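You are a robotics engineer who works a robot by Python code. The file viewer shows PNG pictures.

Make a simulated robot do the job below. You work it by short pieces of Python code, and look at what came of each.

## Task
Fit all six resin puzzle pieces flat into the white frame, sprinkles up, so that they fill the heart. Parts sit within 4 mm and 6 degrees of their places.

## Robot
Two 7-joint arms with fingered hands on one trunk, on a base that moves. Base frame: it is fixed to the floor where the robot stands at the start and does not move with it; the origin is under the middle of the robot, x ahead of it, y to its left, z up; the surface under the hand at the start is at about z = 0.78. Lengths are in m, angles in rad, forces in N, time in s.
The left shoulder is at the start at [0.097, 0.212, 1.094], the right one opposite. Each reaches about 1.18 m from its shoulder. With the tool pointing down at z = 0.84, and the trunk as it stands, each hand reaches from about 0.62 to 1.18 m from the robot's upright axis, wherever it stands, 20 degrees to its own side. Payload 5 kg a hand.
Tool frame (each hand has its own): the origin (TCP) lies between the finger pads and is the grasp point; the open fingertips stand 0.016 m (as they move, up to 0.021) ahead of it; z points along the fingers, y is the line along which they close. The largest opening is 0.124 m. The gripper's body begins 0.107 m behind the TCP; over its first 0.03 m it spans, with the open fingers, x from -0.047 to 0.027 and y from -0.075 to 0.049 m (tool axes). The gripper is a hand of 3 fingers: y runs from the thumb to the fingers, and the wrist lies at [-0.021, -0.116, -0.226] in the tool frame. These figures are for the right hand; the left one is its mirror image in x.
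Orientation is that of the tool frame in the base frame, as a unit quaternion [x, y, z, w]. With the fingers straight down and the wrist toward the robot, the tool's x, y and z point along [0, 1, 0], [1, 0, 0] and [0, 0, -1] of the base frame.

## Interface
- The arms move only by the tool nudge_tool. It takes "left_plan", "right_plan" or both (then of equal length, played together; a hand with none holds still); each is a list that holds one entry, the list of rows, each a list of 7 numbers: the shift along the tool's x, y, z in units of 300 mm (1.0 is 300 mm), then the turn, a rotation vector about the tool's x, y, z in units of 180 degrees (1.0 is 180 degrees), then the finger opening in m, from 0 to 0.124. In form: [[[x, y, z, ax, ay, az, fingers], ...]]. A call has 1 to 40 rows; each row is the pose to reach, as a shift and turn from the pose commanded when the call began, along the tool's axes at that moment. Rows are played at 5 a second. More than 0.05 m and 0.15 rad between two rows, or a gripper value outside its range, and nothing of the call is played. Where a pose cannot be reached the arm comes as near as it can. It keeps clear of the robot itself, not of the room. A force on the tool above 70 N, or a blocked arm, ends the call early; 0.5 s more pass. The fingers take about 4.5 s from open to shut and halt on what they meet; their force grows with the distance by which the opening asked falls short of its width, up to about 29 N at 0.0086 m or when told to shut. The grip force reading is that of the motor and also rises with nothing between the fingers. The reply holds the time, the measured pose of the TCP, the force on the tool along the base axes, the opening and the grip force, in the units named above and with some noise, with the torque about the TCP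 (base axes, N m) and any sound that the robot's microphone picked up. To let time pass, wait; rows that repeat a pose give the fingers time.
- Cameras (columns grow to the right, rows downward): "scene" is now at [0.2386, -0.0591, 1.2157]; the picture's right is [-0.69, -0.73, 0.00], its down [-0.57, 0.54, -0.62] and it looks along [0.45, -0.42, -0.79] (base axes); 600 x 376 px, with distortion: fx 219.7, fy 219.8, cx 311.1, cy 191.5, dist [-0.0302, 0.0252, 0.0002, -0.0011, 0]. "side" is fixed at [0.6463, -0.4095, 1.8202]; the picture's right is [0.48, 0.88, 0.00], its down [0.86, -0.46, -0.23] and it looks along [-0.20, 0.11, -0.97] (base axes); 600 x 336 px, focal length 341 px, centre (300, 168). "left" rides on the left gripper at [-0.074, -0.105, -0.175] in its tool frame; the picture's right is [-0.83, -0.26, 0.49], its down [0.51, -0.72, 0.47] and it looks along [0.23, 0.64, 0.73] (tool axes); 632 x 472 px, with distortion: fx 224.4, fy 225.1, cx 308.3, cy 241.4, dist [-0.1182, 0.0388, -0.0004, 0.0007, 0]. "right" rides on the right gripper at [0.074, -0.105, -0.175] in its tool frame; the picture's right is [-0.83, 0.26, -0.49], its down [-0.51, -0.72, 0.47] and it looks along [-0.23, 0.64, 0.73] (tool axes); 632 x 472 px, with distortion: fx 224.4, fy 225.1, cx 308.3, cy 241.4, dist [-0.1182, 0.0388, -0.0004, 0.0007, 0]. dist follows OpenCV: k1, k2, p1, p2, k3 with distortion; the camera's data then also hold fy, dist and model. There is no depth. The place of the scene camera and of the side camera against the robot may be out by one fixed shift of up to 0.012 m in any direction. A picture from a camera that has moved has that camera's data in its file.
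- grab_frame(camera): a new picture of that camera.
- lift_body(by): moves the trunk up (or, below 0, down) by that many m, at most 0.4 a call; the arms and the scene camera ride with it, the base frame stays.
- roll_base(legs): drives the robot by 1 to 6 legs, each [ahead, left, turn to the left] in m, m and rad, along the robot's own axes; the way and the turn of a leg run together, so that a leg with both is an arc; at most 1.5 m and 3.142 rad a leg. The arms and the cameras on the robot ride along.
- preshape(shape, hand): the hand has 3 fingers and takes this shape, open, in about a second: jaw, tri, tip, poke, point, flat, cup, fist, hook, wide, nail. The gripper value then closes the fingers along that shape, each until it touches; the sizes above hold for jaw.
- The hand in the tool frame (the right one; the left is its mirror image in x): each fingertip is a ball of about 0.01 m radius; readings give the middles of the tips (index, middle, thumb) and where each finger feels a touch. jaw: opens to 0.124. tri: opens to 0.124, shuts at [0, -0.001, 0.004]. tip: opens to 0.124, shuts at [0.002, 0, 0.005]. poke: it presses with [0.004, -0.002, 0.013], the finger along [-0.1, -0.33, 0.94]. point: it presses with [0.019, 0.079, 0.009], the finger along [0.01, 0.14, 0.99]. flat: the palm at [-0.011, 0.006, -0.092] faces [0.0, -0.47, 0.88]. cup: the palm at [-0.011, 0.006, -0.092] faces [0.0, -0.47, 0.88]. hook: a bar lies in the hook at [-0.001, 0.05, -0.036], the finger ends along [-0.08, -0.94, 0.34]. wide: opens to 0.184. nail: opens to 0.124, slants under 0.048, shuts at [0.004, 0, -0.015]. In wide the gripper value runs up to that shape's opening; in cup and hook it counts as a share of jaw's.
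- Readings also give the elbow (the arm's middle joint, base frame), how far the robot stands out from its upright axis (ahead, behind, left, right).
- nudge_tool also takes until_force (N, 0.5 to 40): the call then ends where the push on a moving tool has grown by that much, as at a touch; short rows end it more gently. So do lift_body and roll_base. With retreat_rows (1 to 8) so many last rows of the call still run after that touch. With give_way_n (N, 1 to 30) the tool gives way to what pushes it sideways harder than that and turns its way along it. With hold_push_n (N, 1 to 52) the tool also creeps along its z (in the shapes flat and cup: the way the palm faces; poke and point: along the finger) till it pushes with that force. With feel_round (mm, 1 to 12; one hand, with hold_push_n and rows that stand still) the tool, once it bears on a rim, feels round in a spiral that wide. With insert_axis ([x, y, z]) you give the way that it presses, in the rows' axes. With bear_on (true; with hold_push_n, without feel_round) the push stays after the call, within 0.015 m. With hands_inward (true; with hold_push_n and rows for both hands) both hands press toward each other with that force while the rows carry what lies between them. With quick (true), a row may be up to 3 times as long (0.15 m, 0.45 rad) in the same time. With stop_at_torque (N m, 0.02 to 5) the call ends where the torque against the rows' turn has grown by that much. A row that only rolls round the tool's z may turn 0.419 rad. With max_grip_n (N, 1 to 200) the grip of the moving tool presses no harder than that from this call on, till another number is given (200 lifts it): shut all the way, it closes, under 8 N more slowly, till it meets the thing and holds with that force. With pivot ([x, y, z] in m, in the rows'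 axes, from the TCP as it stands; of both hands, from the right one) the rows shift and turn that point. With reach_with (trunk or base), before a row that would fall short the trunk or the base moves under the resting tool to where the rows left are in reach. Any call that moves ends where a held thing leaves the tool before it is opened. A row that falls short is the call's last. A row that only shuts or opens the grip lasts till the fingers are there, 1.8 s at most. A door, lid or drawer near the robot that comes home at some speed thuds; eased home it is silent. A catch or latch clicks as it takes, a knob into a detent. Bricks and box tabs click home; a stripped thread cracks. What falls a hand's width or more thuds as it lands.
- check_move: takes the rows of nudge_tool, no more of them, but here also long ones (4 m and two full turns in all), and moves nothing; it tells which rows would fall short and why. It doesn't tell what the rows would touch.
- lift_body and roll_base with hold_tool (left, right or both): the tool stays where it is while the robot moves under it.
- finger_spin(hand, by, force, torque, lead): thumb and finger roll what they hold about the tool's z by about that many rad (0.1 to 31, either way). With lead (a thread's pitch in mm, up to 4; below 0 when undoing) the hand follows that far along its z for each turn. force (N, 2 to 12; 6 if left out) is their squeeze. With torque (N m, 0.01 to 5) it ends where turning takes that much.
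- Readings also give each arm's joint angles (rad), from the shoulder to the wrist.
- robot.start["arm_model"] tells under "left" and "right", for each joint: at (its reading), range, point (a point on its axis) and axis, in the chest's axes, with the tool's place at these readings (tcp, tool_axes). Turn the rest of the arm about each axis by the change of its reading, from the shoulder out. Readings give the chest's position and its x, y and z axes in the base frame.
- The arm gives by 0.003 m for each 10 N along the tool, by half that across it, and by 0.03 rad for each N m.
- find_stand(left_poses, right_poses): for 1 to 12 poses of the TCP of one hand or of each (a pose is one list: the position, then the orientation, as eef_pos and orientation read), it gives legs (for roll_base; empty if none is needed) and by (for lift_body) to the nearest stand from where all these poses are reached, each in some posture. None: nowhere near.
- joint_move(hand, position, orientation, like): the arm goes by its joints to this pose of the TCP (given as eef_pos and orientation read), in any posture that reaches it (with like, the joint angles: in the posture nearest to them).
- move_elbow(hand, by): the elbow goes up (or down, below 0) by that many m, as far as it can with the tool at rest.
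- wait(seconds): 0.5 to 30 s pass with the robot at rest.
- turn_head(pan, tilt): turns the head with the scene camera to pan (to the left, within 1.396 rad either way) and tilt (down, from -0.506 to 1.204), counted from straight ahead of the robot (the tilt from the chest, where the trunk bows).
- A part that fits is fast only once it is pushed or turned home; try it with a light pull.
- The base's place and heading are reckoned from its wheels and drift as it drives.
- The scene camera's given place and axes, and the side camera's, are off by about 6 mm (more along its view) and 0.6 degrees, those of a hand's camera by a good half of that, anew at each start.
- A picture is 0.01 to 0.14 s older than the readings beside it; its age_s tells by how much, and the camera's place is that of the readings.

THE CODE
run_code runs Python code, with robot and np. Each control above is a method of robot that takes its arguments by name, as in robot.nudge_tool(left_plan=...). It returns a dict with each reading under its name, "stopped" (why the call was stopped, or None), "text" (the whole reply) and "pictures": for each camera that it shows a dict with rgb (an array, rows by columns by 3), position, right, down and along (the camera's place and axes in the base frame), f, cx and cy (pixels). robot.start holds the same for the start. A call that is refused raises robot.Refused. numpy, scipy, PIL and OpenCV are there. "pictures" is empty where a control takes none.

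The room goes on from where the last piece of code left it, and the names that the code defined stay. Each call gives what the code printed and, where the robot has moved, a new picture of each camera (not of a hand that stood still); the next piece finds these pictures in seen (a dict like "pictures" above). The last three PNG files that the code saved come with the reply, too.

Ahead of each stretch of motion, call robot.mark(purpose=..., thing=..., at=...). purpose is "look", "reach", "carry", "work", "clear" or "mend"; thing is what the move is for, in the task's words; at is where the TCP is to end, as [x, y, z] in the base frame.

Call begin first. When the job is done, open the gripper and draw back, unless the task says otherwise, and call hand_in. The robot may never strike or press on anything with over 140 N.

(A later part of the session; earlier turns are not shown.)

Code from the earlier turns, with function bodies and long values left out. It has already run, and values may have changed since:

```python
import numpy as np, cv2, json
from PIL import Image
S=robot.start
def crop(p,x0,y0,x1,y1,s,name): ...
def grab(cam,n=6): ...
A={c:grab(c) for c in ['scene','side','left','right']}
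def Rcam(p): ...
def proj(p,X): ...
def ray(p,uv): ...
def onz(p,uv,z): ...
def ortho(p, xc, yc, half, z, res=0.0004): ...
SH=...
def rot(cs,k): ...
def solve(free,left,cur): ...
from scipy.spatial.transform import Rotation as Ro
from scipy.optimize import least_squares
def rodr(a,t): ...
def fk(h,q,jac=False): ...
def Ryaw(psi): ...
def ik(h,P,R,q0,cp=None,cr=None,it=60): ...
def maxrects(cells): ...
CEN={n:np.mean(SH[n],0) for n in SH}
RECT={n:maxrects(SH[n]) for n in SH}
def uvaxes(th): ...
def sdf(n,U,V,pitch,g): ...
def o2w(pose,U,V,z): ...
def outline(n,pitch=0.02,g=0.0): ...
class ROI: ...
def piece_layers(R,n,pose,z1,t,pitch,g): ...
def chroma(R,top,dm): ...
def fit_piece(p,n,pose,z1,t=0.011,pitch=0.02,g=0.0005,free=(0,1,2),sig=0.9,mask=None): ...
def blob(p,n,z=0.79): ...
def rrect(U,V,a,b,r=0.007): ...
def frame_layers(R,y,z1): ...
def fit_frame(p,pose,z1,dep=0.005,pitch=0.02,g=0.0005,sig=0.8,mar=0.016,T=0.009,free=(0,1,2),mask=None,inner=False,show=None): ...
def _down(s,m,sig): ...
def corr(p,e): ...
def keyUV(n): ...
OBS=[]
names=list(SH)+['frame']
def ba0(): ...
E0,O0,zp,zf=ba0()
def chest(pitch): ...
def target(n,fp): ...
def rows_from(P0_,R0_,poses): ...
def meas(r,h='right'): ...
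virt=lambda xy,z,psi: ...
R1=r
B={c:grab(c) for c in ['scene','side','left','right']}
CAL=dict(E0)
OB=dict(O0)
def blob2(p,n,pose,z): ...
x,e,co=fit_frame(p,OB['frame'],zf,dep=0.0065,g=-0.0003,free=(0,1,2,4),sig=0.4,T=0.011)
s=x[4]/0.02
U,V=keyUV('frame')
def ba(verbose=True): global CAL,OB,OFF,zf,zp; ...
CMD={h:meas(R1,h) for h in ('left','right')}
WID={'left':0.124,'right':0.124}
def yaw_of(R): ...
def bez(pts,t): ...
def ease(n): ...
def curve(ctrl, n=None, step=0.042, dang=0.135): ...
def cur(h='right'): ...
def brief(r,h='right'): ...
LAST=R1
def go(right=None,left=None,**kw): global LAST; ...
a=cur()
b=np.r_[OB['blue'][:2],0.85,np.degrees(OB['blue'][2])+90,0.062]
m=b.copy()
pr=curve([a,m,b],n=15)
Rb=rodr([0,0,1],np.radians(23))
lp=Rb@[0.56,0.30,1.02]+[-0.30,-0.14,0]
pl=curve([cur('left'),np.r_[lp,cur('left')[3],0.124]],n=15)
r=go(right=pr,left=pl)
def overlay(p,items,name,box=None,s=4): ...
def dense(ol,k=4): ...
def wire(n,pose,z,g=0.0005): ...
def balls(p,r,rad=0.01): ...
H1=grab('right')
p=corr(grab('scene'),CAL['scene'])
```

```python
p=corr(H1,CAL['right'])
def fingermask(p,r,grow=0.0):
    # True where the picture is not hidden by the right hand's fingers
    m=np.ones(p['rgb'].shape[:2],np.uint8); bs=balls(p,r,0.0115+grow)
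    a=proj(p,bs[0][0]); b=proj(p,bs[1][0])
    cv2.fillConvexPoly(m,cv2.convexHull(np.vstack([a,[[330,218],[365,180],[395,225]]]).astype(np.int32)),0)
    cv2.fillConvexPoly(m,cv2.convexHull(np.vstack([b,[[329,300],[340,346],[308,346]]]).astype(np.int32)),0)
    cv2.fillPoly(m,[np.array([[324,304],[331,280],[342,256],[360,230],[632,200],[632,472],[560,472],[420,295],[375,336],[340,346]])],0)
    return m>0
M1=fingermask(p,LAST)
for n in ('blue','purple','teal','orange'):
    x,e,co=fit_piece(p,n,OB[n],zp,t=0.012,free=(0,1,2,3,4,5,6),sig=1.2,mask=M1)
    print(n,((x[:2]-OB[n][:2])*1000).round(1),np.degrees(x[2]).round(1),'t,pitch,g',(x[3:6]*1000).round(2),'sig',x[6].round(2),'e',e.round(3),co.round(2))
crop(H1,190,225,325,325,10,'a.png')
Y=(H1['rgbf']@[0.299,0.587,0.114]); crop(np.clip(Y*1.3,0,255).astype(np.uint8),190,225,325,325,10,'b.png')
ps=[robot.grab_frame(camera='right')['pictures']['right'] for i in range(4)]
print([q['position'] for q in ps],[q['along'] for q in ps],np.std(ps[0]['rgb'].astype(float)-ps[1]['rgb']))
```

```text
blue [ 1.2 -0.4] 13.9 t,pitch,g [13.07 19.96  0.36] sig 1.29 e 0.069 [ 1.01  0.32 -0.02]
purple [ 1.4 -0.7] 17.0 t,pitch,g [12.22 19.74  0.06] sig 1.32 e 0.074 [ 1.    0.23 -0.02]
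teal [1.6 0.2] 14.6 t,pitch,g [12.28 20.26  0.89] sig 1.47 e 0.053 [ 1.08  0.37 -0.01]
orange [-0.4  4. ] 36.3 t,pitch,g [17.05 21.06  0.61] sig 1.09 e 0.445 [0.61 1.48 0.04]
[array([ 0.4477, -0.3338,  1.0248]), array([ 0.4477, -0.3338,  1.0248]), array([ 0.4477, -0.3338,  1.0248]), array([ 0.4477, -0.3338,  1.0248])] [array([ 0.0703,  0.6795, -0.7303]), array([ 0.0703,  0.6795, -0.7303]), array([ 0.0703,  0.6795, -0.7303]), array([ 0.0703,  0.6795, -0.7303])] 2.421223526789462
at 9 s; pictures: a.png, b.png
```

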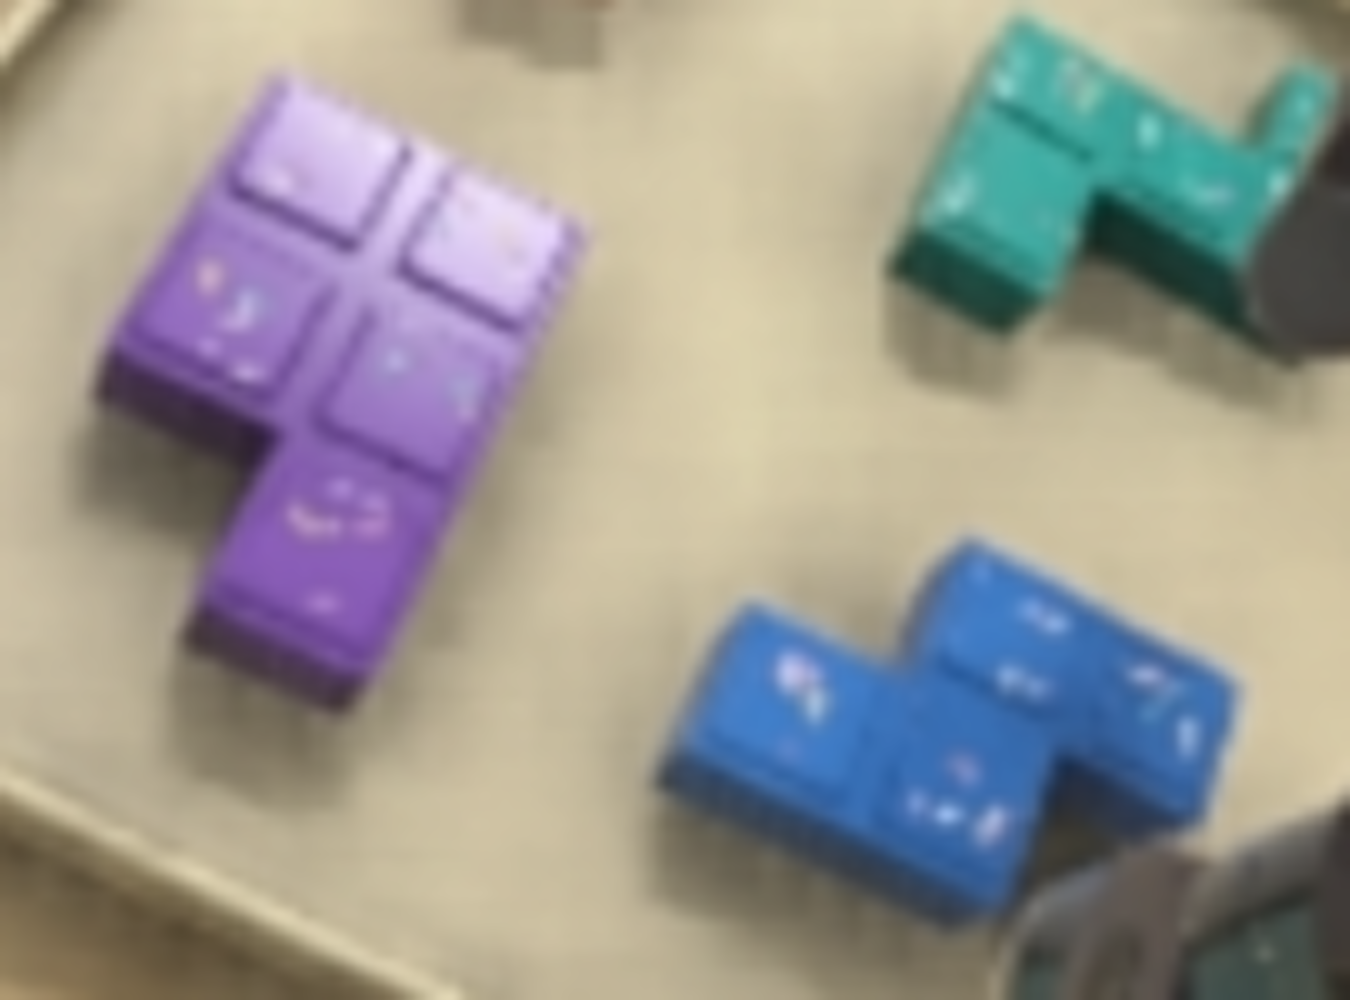

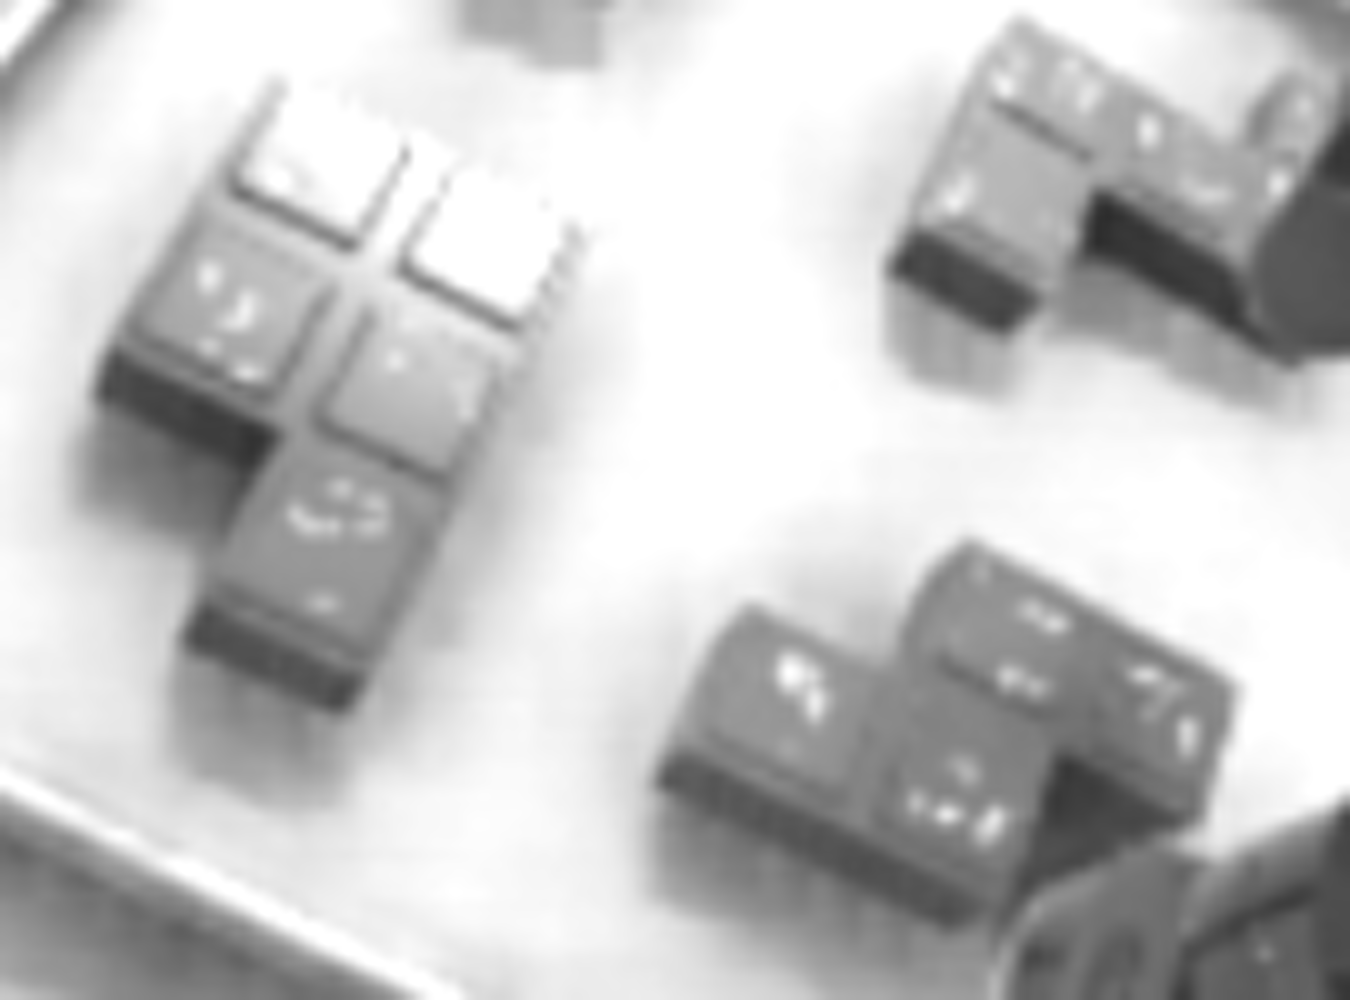

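```python
from scipy.ndimage import map_coordinates, spline_filter
def T_of(pose,z):
    u,v=uvaxes(pose[2]); return np.array([pose[0],pose[1],z]),np.array([[*u,0],[*v,0],[0,0,1.]]).T
def pose_of(T): return np.array([T[0][0],T[0][1],np.arctan2(T[1][1,1],T[1][0,1])])
def hit_piece(n,T,t,g,X,C):
    # is the sight line from X to camera C blocked by piece n?
    o=(X-T[0])@T[1]; d=(C-X)@T[1]; d=np.where(abs(d)<1e-12,1e-12,d); hit=np.zeros(X.shape[:-1],bool)
    for a,b,c,e in RECT[n]:
        lo=np.array([(a-.5-CEN[n][0])*.02+g,(c-.5-CEN[n][1])*.02+g,-t]); hi=np.array([(b+.5-CEN[n][0])*.02-g,(e+.5-CEN[n][1])*.02-g,0])
        t1=(lo-o)/d; t2=(hi-o)/d; tn=np.maximum(np.minimum(t1,t2).max(-1),0); tf=np.maximum(t1,t2).min(-1); hit|=tf>tn+0.002
    return hit
def samples(n,sp=0.0015,cm=0.003):
    ol=outline(n); P_=[];N_=[]
    segs=[(a,b,0) for a,b in zip(ol,np.roll(ol,-1,0))]
    if n=='frame':
        o2=np.array([[-1,-1],[1,-1],[1,1],[-1,1]])*[0.07,0.06]; segs+=[(a,b,2) for a,b in zip(o2,np.roll(o2,-1,0))]
    K=[]
    for a,b,k in segs:
        l=np.linalg.norm(b-a); d=(b-a)/l
        for s in np.arange(cm,l-cm+1e-6,sp): P_.append(a+d*s); N_.append([d[1],-d[0]]); K.append(k)
    P_,N_,K=np.array(P_),np.array(N_),np.array(K); m=K==0
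    return np.vstack([P_,P_[m]]),np.vstack([N_,N_[m]]),np.r_[K,K[m]+1]   # kind 0 top, 1 bottom, 2 outer rim
def efit(p,n,T,t=0.012,g=0.0005,pitch=0.02,bias=0.0,mar=0.016,free='xyr',mask=None,occ=(),rng=(3,2,1.5),gmin=6,prior=None,show=None,kinds=(0,1,2),chan=None):
    Y=p['rgbf']@np.array(chan if chan is not None else [0.299,0.587,0.114]); Ys=spline_filter(cv2.GaussianBlur(Y,(0,0),0.5))
    P_,N_,K=samples(n); C=np.array(p['position'])
    keys=['x','y','z','a','b','r','t','g','p','B','m']; v0=np.array([0,0,0,0,0,0,t,g,pitch,bias,mar],float); v=v0.copy(); idx=[keys.index(k) for k in free]
    def pose(v): return T[0]+v[:3],Ro.from_rotvec(v[3:6]).as_matrix()@T[1]
    def pts(v,along=0,out=0):
        off=np.where(K==2,v[10],-v[7])+out; q=P_*v[8]/0.02+N_*off[:,None]+along*np.c_[-N_[:,1],N_[:,0]]; o,R=pose(v)
        return o+np.c_[q,np.where(K==1,-v[6],0)]@R.T
    for it,rg in enumerate(rng):
        X=pts(v); uv=proj(p,X); tg=proj(p,pts(v,1e-3))-uv; tg/=np.linalg.norm(tg,axis=1)[:,None]; nr=np.c_[tg[:,1],-tg[:,0]]
        nr*=np.sign(np.sum(nr*(proj(p,pts(v,0,1e-3))-uv),1))[:,None]
        To=pose(v); Nw=np.c_[N_,0*K]@To[1].T; facing=np.sum(Nw*(C-X),1)>0
        wall=abs(np.sum((proj(p,X-To[1][:,2]*v[6])-uv)*nr,1))
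        if n=='frame':
            facing=~facing&(K<2)|facing&(K==2); ok=np.ones(len(K),bool)
            Xt=X+(C-X)*((To[0][2]-X[:,2])/(C[2]-X[:,2]))[:,None]; l=(Xt-To[0])@To[1]; ok&=(K!=1)|(sdf(n,l[:,0],l[:,1],0.02,0)<-0.0015)
        else:
            ok=~hit_piece(n,To,v[6],v[7],X,C)
            for a in (-.002,.002): ok&=~hit_piece(n,To,v[6],v[7],pts(v,a),C)
        ok&=((K!=1)|facing)&(~facing|(wall>2.5))&np.isin(K,kinds)
        for n2,T2 in occ: ok&=~hit_piece(n2,(T2[0]+[0,0,0.002],T2[1]),0.015,-0.002,X,C)
        H_,W_=Y.shape; ok&=(uv[:,0]>4)&(uv[:,0]<W_-5)&(uv[:,1]>4)&(uv[:,1]<H_-5)
        if mask is not None:
            me=cv2.erode(mask.astype(np.uint8),np.ones((5,5)))>0; ok&=me[np.clip(uv[:,1].round().astype(int),0,H_-1),np.clip(uv[:,0].round().astype(int),0,W_-1)]
        s=np.arange(-rg-0.5,rg+0.51,0.1); pr=0
        for a in (-1,0,1):
            q=uv[:,None]+nr[:,None]*s[None,:,None]+a*tg[:,None]; pr=pr+map_coordinates(Ys,[q[...,1],q[...,0]],order=3,prefilter=False,mode='nearest')/3
        G=pr[:,10:]-pr[:,:-10]; sc=s[5:-5]
        if n=='frame': pol=np.where(K==0,1,np.where(K==2,-1,0))
        else: pol=np.where((K==0)&facing,-1,0)
        Ga=np.where(pol[:,None]==0,abs(G),G*pol[:,None]); j=np.argmax(Ga,1); gm=Ga[np.arange(len(j)),j]; sg=np.sign(G[np.arange(len(j)),j])
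        ok&=(j>0)&(j<len(sc)-1)&(gm>gmin); E=uv+nr*sc[j][:,None]; w=np.minimum(1,gm/20)
        ii=idx if it or len(rng)==1 else [i for i in idx if i in(0,1,5)]
        def res(d):
            y=v.copy(); y[ii]+=d; r=((np.sum((proj(p,pts(y))-E)*nr,1)-y[9]*sg)*w)[ok]/0.2
            return np.r_[r,[(y[keys.index(k)]-v0[keys.index(k)])/s_ for k,s_ in (prior or {}).items()]]
        r=least_squares(res,np.zeros(len(ii)),x_scale='jac',loss='cauchy',f_scale=2.0 if it else 4.0); v[ii]+=r.x
    sd=dict(zip([keys[i] for i in ii],np.sqrt(np.diag(np.linalg.pinv(r.jac.T@r.jac)))*2))
    out=dict(T=pose(v),t=v[6],g=v[7],pitch=v[8],bias=v[9],mar=v[10],n=int(ok.sum()),mad=np.median(abs(r.fun))*0.2,sd=sd,d=v[:6],name=n)
    if show:
        x0,y0=np.maximum(uv.min(0)-12,0).astype(int); x1,y1=np.minimum(uv.max(0)+12,[W_,H_]).astype(int); s_=min(12,1100/max(x1-x0,y1-y0))
        im=cv2.resize(np.ascontiguousarray(p['rgb'][y0:y1,x0:x1]),None,fx=s_,fy=s_,interpolation=cv2.INTER_CUBIC); u2=proj(p,pts(v))
        for a,b in zip(u2[ok],E[ok]):
            cv2.circle(im,tuple(((b-[x0,y0]+.5)*s_).astype(int).tolist()),2,(255,0,0),-1); cv2.circle(im,tuple(((a-[x0,y0]+.5)*s_).astype(int).tolist()),1,(0,255,0),-1)
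        Image.fromarray(im).save(show)
    return out
def rep(o):
    T=o['T']; print(o['name'],T[0].round(4),'th %.2f'%np.degrees(pose_of(T)[2]),'tilt',np.degrees(T[1][:2,2]).round(1),'t %.2f g %.2f p %.2f B %.2f m %.2f'%(o['t']*1e3,o['g']*1e3,o['pitch']*1e3,o['bias'],o['mar']*1e3),'n',o['n'],'mad %.2f'%o['mad'],{k:round(float(v)*1e3,2) for k,v in o['sd'].items()})
for n,sh in (('blue','a.png'),('purple','b.png'),('teal','c.png'),('orange',None)):
    rep(efit(p,n,T_of(OB[n],zp),free='xyrtg',mask=M1,show=sh))
    rep(efit(p,n,T_of(OB[n],zp),free='xyrtgp',mask=M1))
pa=corr(A['right'],CAL['right'])
for n in ('yellow','pink','blue','purple'): rep(efit(pa,n,T_of(O0[n],zp),free='xyrtgp'))
pa=corr(A['left'],CAL['left'])
for n in ('yellow','pink','blue','teal','purple'): rep(efit(pa,n,T_of(O0[n],zp),free='xyrgp'))
```

```text
blue [ 0.4912 -0.215   0.7984] th 14.10 tilt [0. 0.] t 13.11 g 0.70 p 20.00 B 0.00 m 16.00 n 93 mad 0.06 {'x': 0.16, 'y': 0.1, 'r': 4.89, 't': 0.54, 'g': 0.09}
blue [ 0.4912 -0.2149  0.7984] th 14.11 tilt [0. 0.] t 13.09 g 0.67 p 19.97 B 0.00 m 16.00 n 93 mad 0.06 {'x': 0.2, 'y': 0.11, 'r': 6.15, 't': 0.55, 'g': 0.18, 'p': 0.23}
purple [ 0.4121 -0.23    0.7984] th 16.50 tilt [0. 0.] t 12.78 g 0.40 p 20.00 B 0.00 m 16.00 n 128 mad 0.12 {'x': 0.09, 'y': 0.14, 'r': 4.51, 't': 0.45, 'g': 0.08}
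purple [ 0.4122 -0.2301  0.7984] th 16.63 tilt [0. 0.] t 12.46 g 0.24 p 19.79 B 0.00 m 16.00 n 118 mad 0.13 {'x': 0.09, 'y': 0.16, 'r': 5.16, 't': 0.62, 'g': 0.16, 'p': 0.16}
teal [ 0.4712 -0.133   0.7984] th 13.85 tilt [0. 0.] t 12.45 g 0.33 p 20.00 B 0.00 m 16.00 n 62 mad 0.08 {'x': 0.33, 'y': 0.17, 'r': 10.92, 't': 0.35, 'g': 0.13}
teal [ 0.4708 -0.1331  0.7984] th 14.29 tilt [0. 0.] t 12.50 g 0.13 p 19.76 B 0.00 m 16.00 n 62 mad 0.09 {'x': 0.91, 'y': 0.25, 'r': 18.38, 't': 0.35, 'g': 0.39, 'p': 0.45}
orange [ 0.3787 -0.144   0.7984] th 37.18 tilt [0. 0.] t 12.36 g -0.07 p 20.00 B 0.00 m 16.00 n 81 mad 0.14 {'x': 0.24, 'y': 0.17, 'r': 7.04, 't': 0.32, 'g': 0.16}
orange [ 0.3788 -0.144   0.7984] th 37.09 tilt [0. 0.] t 12.38 g 0.06 p 20.11 B 0.00 m 16.00 n 82 mad 0.13 {'x': 0.27, 'y': 0.22, 'r': 7.25, 't': 0.33, 'g': 0.29, 'p': 0.24}
yellow [ 0.5434 -0.111   0.7984] th 11.42 tilt [0. 0.] t 12.46 g 0.73 p 20.29 B 0.00 m 16.00 n 143 mad 0.09 {'x': 0.2, 'y': 0.15, 'r': 5.57, 't': 0.23, 'g': 0.41, 'p': 0.29}
pink [ 0.5692 -0.1906  0.7984] th 11.28 tilt [0. 0.] t 12.37 g 0.50 p 19.86 B 0.00 m 16.00 n 172 mad 0.10 {'x': 0.14, 'y': 0.12, 'r': 4.7, 't': 0.31, 'g': 0.15, 'p': 0.15}
blue [ 0.4889 -0.2073  0.7984] th 14.45 tilt [0. 0.] t 12.56 g 0.77 p 20.13 B 0.00 m 16.00 n 146 mad 0.10 {'x': 0.14, 'y': 0.09, 'r': 4.35, 't': 0.33, 'g': 0.14, 'p': 0.16}
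purple [ 0.4101 -0.2234  0.7984] th 17.38 tilt [0. 0.] t 13.06 g 0.59 p 19.94 B 0.00 m 16.00 n 128 mad 0.10 {'x': 0.09, 'y': 0.11, 'r': 4.43, 't': 0.36, 'g': 0.15, 'p': 0.14}
yellow [0.807  0.4286 0.7984] th 36.39 tilt [0. 0.] t 12.00 g 338.96 p 76.08 B 0.00 m 16.00 n 2 mad 0.00 {'x': 164.29, 'y': 8.34, 'r': 23.74, 'g': 137.2, 'p': 240.75}
pink [ 0.5705 -0.1907  0.7984] th 9.14 tilt [0. 0.] t 12.00 g 0.80 p 20.22 B 0.00 m 16.00 n 41 mad 0.14 {'x': 54642.5, 'y': 39582.26, 'r': 30.09, 'g': 47717.86, 'p': 0.74}
blue [ 0.488  -0.204   0.7984] th 14.99 tilt [0. 0.] t 12.00 g 0.69 p 20.23 B 0.00 m 16.00 n 45 mad 0.14 {'x': 0.13, 'y': 0.36, 'r': 20.09, 'g': 0.59, 'p': 0.53}
teal [ 0.4678 -0.1271  0.7984] th 14.65 tilt [0. 0.] t 12.00 g 0.82 p 20.28 B 0.00 m 16.00 n 85 mad 0.12 {'x': 0.2, 'y': 0.3, 'r': 7.38, 'g': 0.23, 'p': 0.15}
purple [ 0.408  -0.2214  0.7984] th 17.54 tilt [0. 0.] t 12.00 g 1.46 p 22.34 B 0.00 m 16.00 n 58 mad 0.05 {'x': 0.31, 'y': 0.37, 'r': 3.74, 'g': 0.24, 'p': 0.46}
at 9 s; pictures: a.png, b.png, c.png
```

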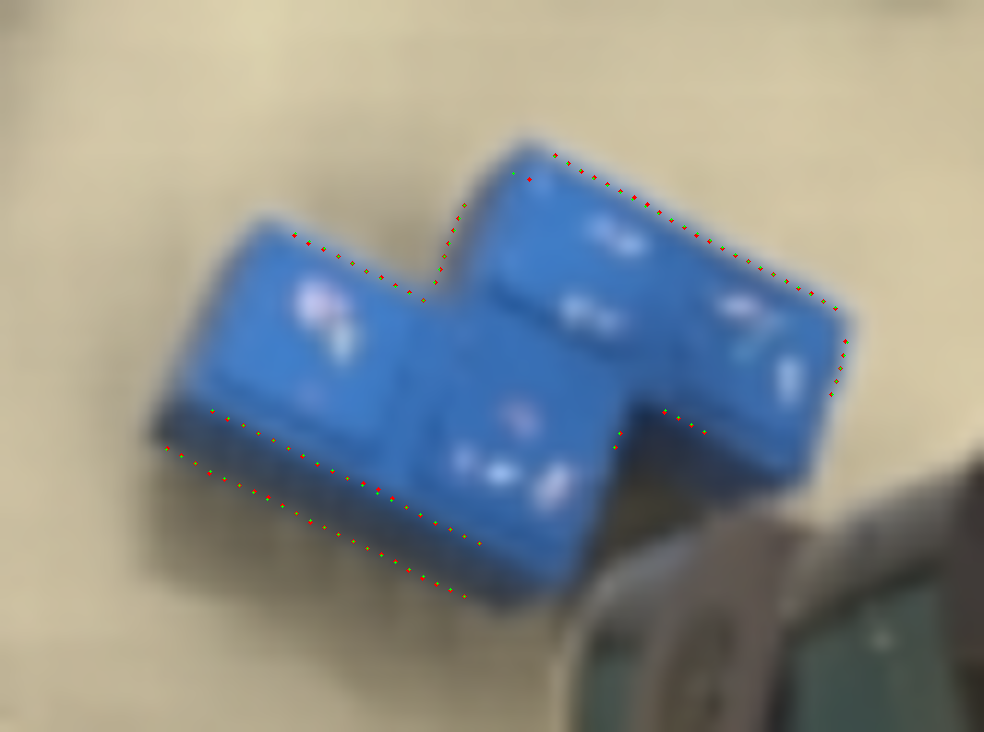

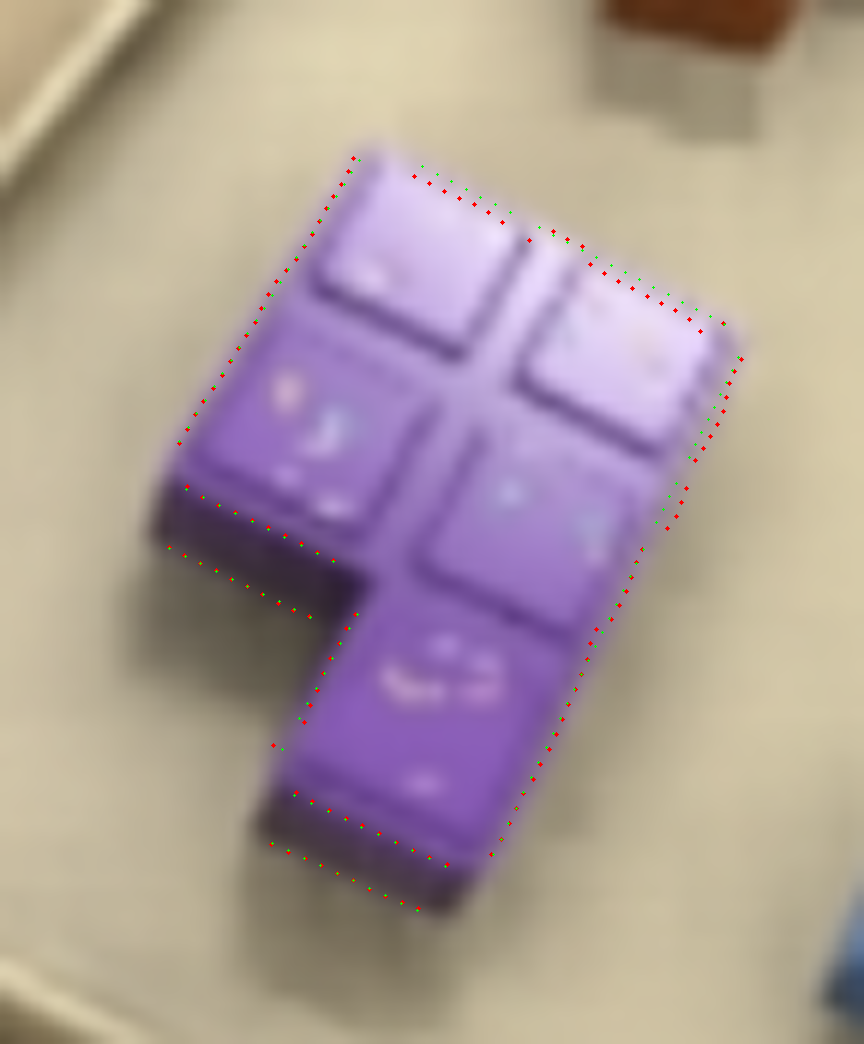

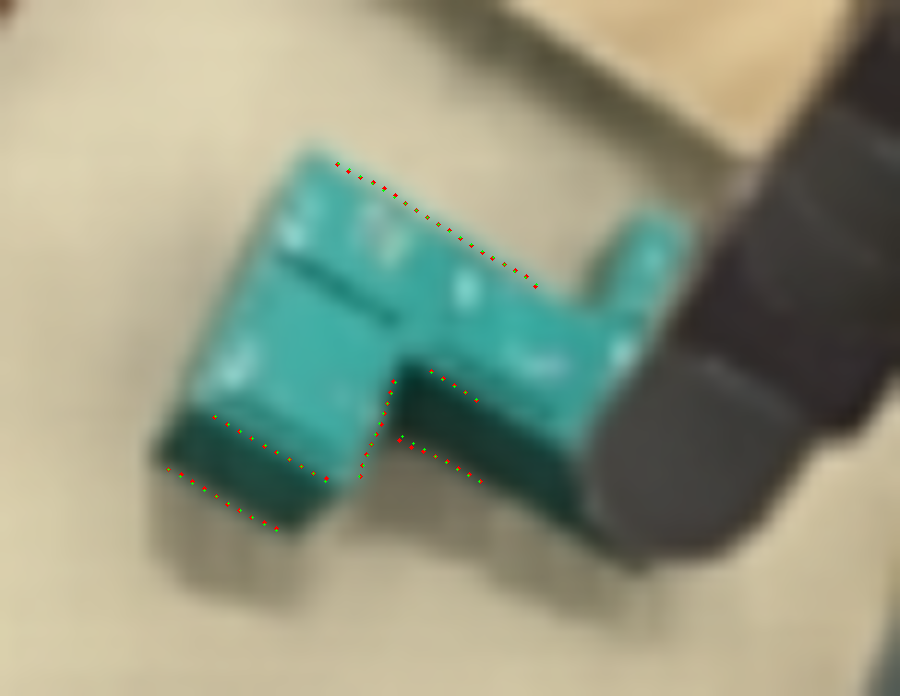

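```python
for n in ('blue','purple','teal','orange'):
    o=efit(p,n,T_of(OB[n],zp),t=0.0124,free='xyr',mask=M1); OBS.append(('right',H1,n,proj(p,o2w(pose_of(o['T']),*keyUV(n),zp)),0.25,1))
ba()
for r_,q in ((S,A['right']),(R1,B['right']),(LAST,H1)):
    P,R=meas(r_); print((R.T@(q['position']-P)).round(4),(Rcam(q)@R).round(4).tolist())
psi=np.degrees(OB['blue'][2])+90
bias=meas(LAST)[0]-CMD['right'][0]; print(bias)
xy=OB['blue'][:2]+(Ryaw(psi)@[0.0003,0.0007,0])[:2]-bias[:2]
r=go(right=[(np.r_[xy,z],Ryaw(psi),0.062) for z in (0.838,0.820,0.811,0.808)])
H2=grab('right'); p=corr(H2,CAL['right'])
overlay(p,[(wire('blue',OB['blue'],zp),(0,255,0))]+balls(p,r),'a.png')
if not r['stopped'] and abs(r['right_wrist_force'][2])<2.5:
    r=go(right=[(np.r_[xy,z],Ryaw(psi),0.062) for z in np.arange(0.807,0.7945,-0.001)],until_force=3)
    print(r['text'])
p=corr(grab('scene'),CAL['scene']); overlay(p,[(wire('blue',OB['blue'],zp),(0,255,0))]+balls(p,r),'b.png');
```

```text
rms 0.66 sd [0.8 1. ] [1.4 1.2 4.1 2.2 2.3] off [-0.0036  0.0002  0.0134]
scene [-7.6 -7.7 -6. ] [-0.18  0.06 -0.22]
side [-1.4  6.7  4.9] [-0.02  0.22  0.13]
left [-1.3 -2.3  0.9] [ 0.06 -0.36 -0.24]
right [-0.7  4.7 -0.1] [-0.08 -0.28  0.07]
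yellow [ 0.547  -0.1184] 10.5
pink [ 0.5716 -0.1981] 10.7
teal [ 0.4708 -0.132 ] 13.8
blue [ 0.4906 -0.2138] 13.9
purple [ 0.4119 -0.229 ] 16.7
orange [ 0.3791 -0.143 ] 37.1
frame [ 0.5938 -0.6155] -9.4
zp,zf 0.7986 0.7972
[ 0.0739 -0.103  -0.1734] [[-0.8305, 0.2626, -0.4913], [-0.5071, -0.7216, 0.4714], [-0.2307, 0.6406, 0.7324]]
[ 0.0737 -0.1032 -0.1758] [[-0.8301, 0.2613, -0.4926], [-0.5071, -0.7213, 0.4718], [-0.232, 0.6414, 0.7312]]
[ 0.0709 -0.1053 -0.1743] [[-0.8302, 0.2637, -0.4912], [-0.5079, -0.7212, 0.4711], [-0.23, 0.6406, 0.7326]]
[0.00180328 0.00039926 0.0008    ]
t 10.2 stop None pos [ 0.4895 -0.2117  0.8078] yaw 103.55 err mm [ 1.1  1.9 -0.2] deg [ 0.2   0.26 -0.31] F [-0.9, 0.1, -0.3] w 0.0614 gf 0.0
   tips [[0.0, 0.0402, 0.0052], [-0.0128, -0.0042, -0.0548], [-0.0006, -0.0417, 0.0038]] elbow [0.2324, -0.5977, 1.1893] q [-0.387, 2.026, 0.688, 1.682, 2.47, -0.916, -1.342] {"right joints allow a turn about the tool's z of": [1.047, -2.269]}
t 13.0 stop stopped in row 11 (right hand): the force on the tool changed by as much as was asked; the commanded pose now lies on the row's line, as far along as the tool got pos [ 0.4904 -0.2119  0.801 ] yaw 103.55 err mm [0. 0. 0.] deg [ 0.2   0.26 -0.31] F [-0.1, 1.2, 0.1] w 0.062 gf 0.1
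   tips [[0.0, 0.0402, 0.0052], [-0.0128, -0.0042, -0.0548], [-0.0006, -0.0417, 0.0038]] elbow [0.232, -0.5993, 1.1898] q [-0.403, 2.028, 0.689, 1.681, 2.471, -0.906, -1.351] {'right_touch': [None, None, [0.0047, -0.053, 0.0067]], "right joints allow a turn about the tool's z of": [1.047, -2.269], 'stopped in row 11 (right hand)': "the force on the tool changed by as much as was asked; the commanded pose now lies on the row's line, as far along as the tool got"}
clock: 13.0
left_eef_pos: [0.0989, 0.3561, 1.0183]
left_orientation: [0.551, 0.834, 0.0, 0.001]
left_wrist_force: [0.4, 0.3, 0.0]
left_wrist_torque: [0.01, 0.0, 0.01]
left_width: 0.1238
left_gripper_force: 0.0
left_shape: jaw
left_fingertips: [[-0.0087, 0.0712, 0.0032], [0.0164, 0.0715, 0.005], [0.0004, -0.0716, 0.0017]]
left_joint angles: [2.321, 1.396, -1.269, 2.423, 1.356, -1.499, 1.021]
left_elbow: [-0.3678, 0.5641, 1.1196]
right_eef_pos: [0.4904, -0.2119, 0.801]
right_orientation: [-0.118, 0.993, 0.002, -0.002]
right_wrist_force: [-0.1, 1.2, 0.1]
right_wrist_torque: [0.03, -0.03, -0.01]
right_width: 0.062
right_gripper_force: 0.1
right_shape: tip
right_fingertips: [[0.0, 0.0402, 0.0052], [-0.0128, -0.0042, -0.0548], [-0.0006, -0.0417, 0.0038]]
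right_touch: [-, -, [0.0047, -0.053, 0.0067]]
right_joint angles: [-0.403, 2.028, 0.689, 1.681, 2.471, -0.906, -1.351]
right_elbow: [0.232, -0.5993, 1.1898]
right joints allow a turn about the tool's z of: [1.047, -2.269]
trunk travel left (down, up): [-0.283, 0.281]
robot x, y, heading: [-0.3014, -0.1418, 0.397]
stands out: [0.753, 0.296, 0.759, 0.72]
chest position: [-0.2237, -0.1074, 1.1041]
chest axes: [[0.7464, 0.3179, -0.5846], [-0.3919, 0.92, -0.0001], [0.5379, 0.2292, 0.8113]]
head pan, tilt: [-0.756, 0.904]
stopped in row 11 (right hand): the force on the tool changed by as much as was asked; the commanded pose now lies on the row's line, as far along as the tool got
at 13 s; pictures: scene, right, side, a.png, b.png
```

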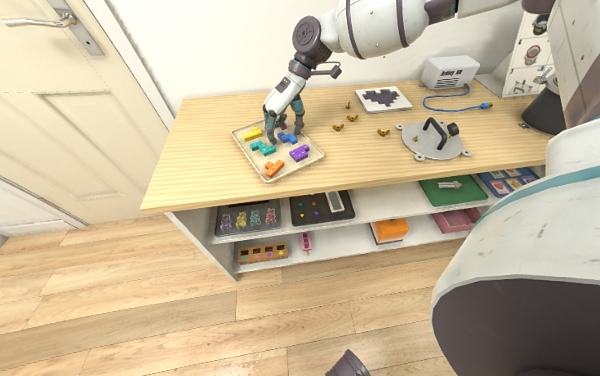

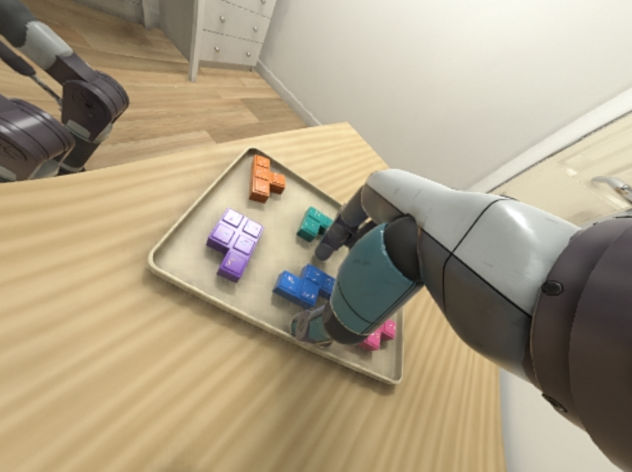

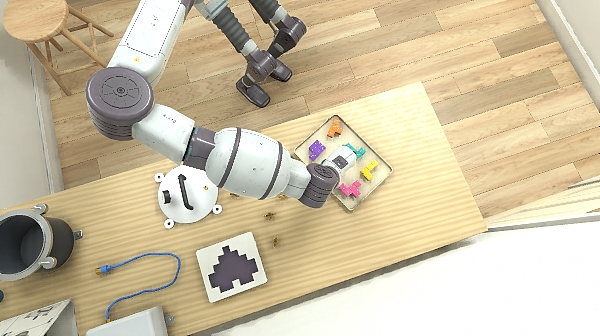

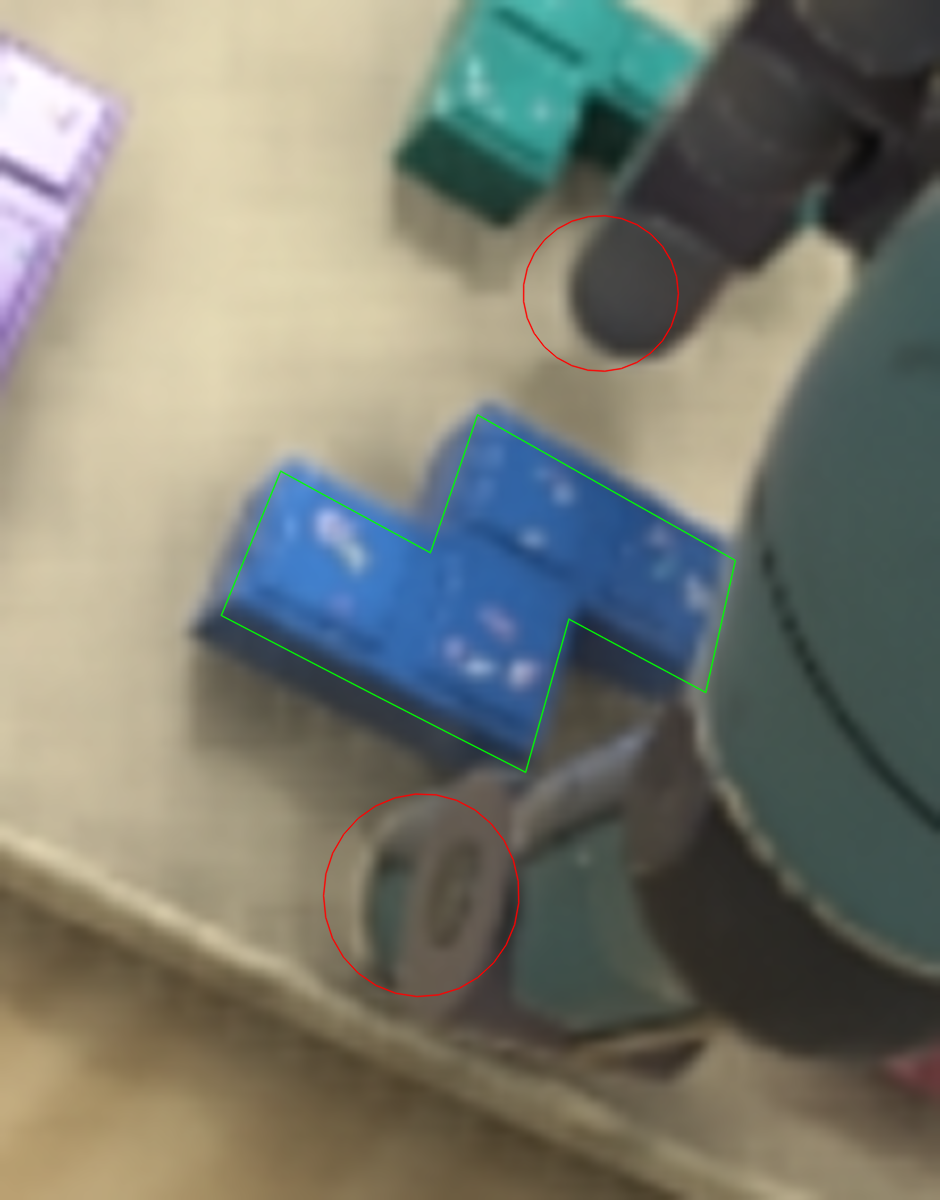

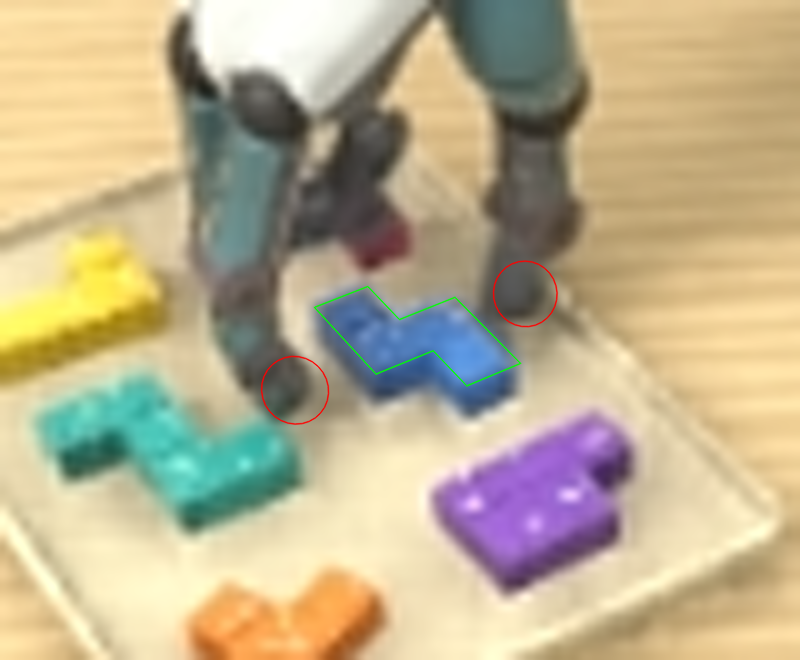

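```python
H3=grab('right'); R3=LAST
for H in (H1,H2,H3):
    p=corr(H,CAL['right']); print(H['position'],H['along'])
    for n in ('blue','purple','orange'): rep(efit(p,n,T_of(OB[n],zp),t=0.0124,free='xyr',mask=M1))
P,R=meas(LAST); print((R.T@(H3['position']-P)).round(4))
def balls2(p,r,h,ids=(0,1,2),rad=0.01):
    P,R=meas(r,h); out=[]
    for i in ids:
        c=P+R@np.array(r[h+'_fingertips'][i]); d=c-p['position']; d/=np.linalg.norm(d); a=np.cross(d,[0,0,1]); a/=np.linalg.norm(a); b=np.cross(d,a); t=np.linspace(0,2*np.pi,30)[:,None]
        out.append((c+rad*(a*np.cos(t)+b*np.sin(t)),(255,0,0)))
    return out
p=corr(A['scene'],CAL['scene']); overlay(p,balls2(p,S,'left'),'a.png'); overlay(p,balls2(p,S,'right'),'b.png')
p=corr(A['right'],CAL['right']); overlay(p,balls2(p,S,'right'),'c.png');
```

```text
[ 0.4477 -0.3338  1.0248] [ 0.0703  0.6795 -0.7303]
blue [ 0.4906 -0.2139  0.7986] th 13.81 tilt [0. 0.] t 12.40 g 0.50 p 20.00 B 0.00 m 16.00 n 85 mad 0.09 {'x': 0.21, 'y': 0.1, 'r': 4.93}
purple [ 0.4118 -0.2289  0.7986] th 16.63 tilt [0. 0.] t 12.40 g 0.50 p 20.00 B 0.00 m 16.00 n 128 mad 0.15 {'x': 0.08, 'y': 0.09, 'r': 4.42}
orange [ 0.3791 -0.1429  0.7986] th 37.54 tilt [0. 0.] t 12.40 g 0.50 p 20.00 B 0.00 m 16.00 n 82 mad 0.19 {'x': 0.15, 'y': 0.15, 'r': 7.4}
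[ 0.4448 -0.3316  0.9836] [ 0.0721  0.6801 -0.7296]
blue [ 0.4905 -0.2117  0.7986] th 13.89 tilt [0. 0.] t 12.40 g 0.50 p 20.00 B 0.00 m 16.00 n 92 mad 0.10 {'x': 0.13, 'y': 0.09, 'r': 4.73}
purple [ 0.4111 -0.2269  0.7986] th 17.31 tilt [0. 0.] t 12.40 g 0.50 p 20.00 B 0.00 m 16.00 n 120 mad 0.24 {'x': 0.14, 'y': 0.1, 'r': 6.29}
orange [ 0.3787 -0.1403  0.7986] th 36.93 tilt [0. 0.] t 12.40 g 0.50 p 20.00 B 0.00 m 16.00 n 122 mad 0.20 {'x': 0.11, 'y': 0.11, 'r': 4.73}
[ 0.4446 -0.3333  0.9757] [ 0.0736  0.6795 -0.73  ]
blue [ 0.4905 -0.2144  0.7986] th 13.69 tilt [0. 0.] t 12.40 g 0.50 p 20.00 B 0.00 m 16.00 n 78 mad 0.10 {'x': 0.12, 'y': 0.11, 'r': 5.09}
purple [ 0.4128 -0.2291  0.7986] th 14.59 tilt [0. 0.] t 12.40 g 0.50 p 20.00 B 0.00 m 16.00 n 120 mad 0.25 {'x': 0.13, 'y': 0.1, 'r': 5.2}
orange [ 0.3789 -0.1432  0.7986] th 36.77 tilt [0. 0.] t 12.40 g 0.50 p 20.00 B 0.00 m 16.00 n 139 mad 0.20 {'x': 0.1, 'y': 0.11, 'r': 4.07}
[ 0.0736 -0.1065 -0.1749]
at 13 s; pictures: a.png, b.png, c.png
```

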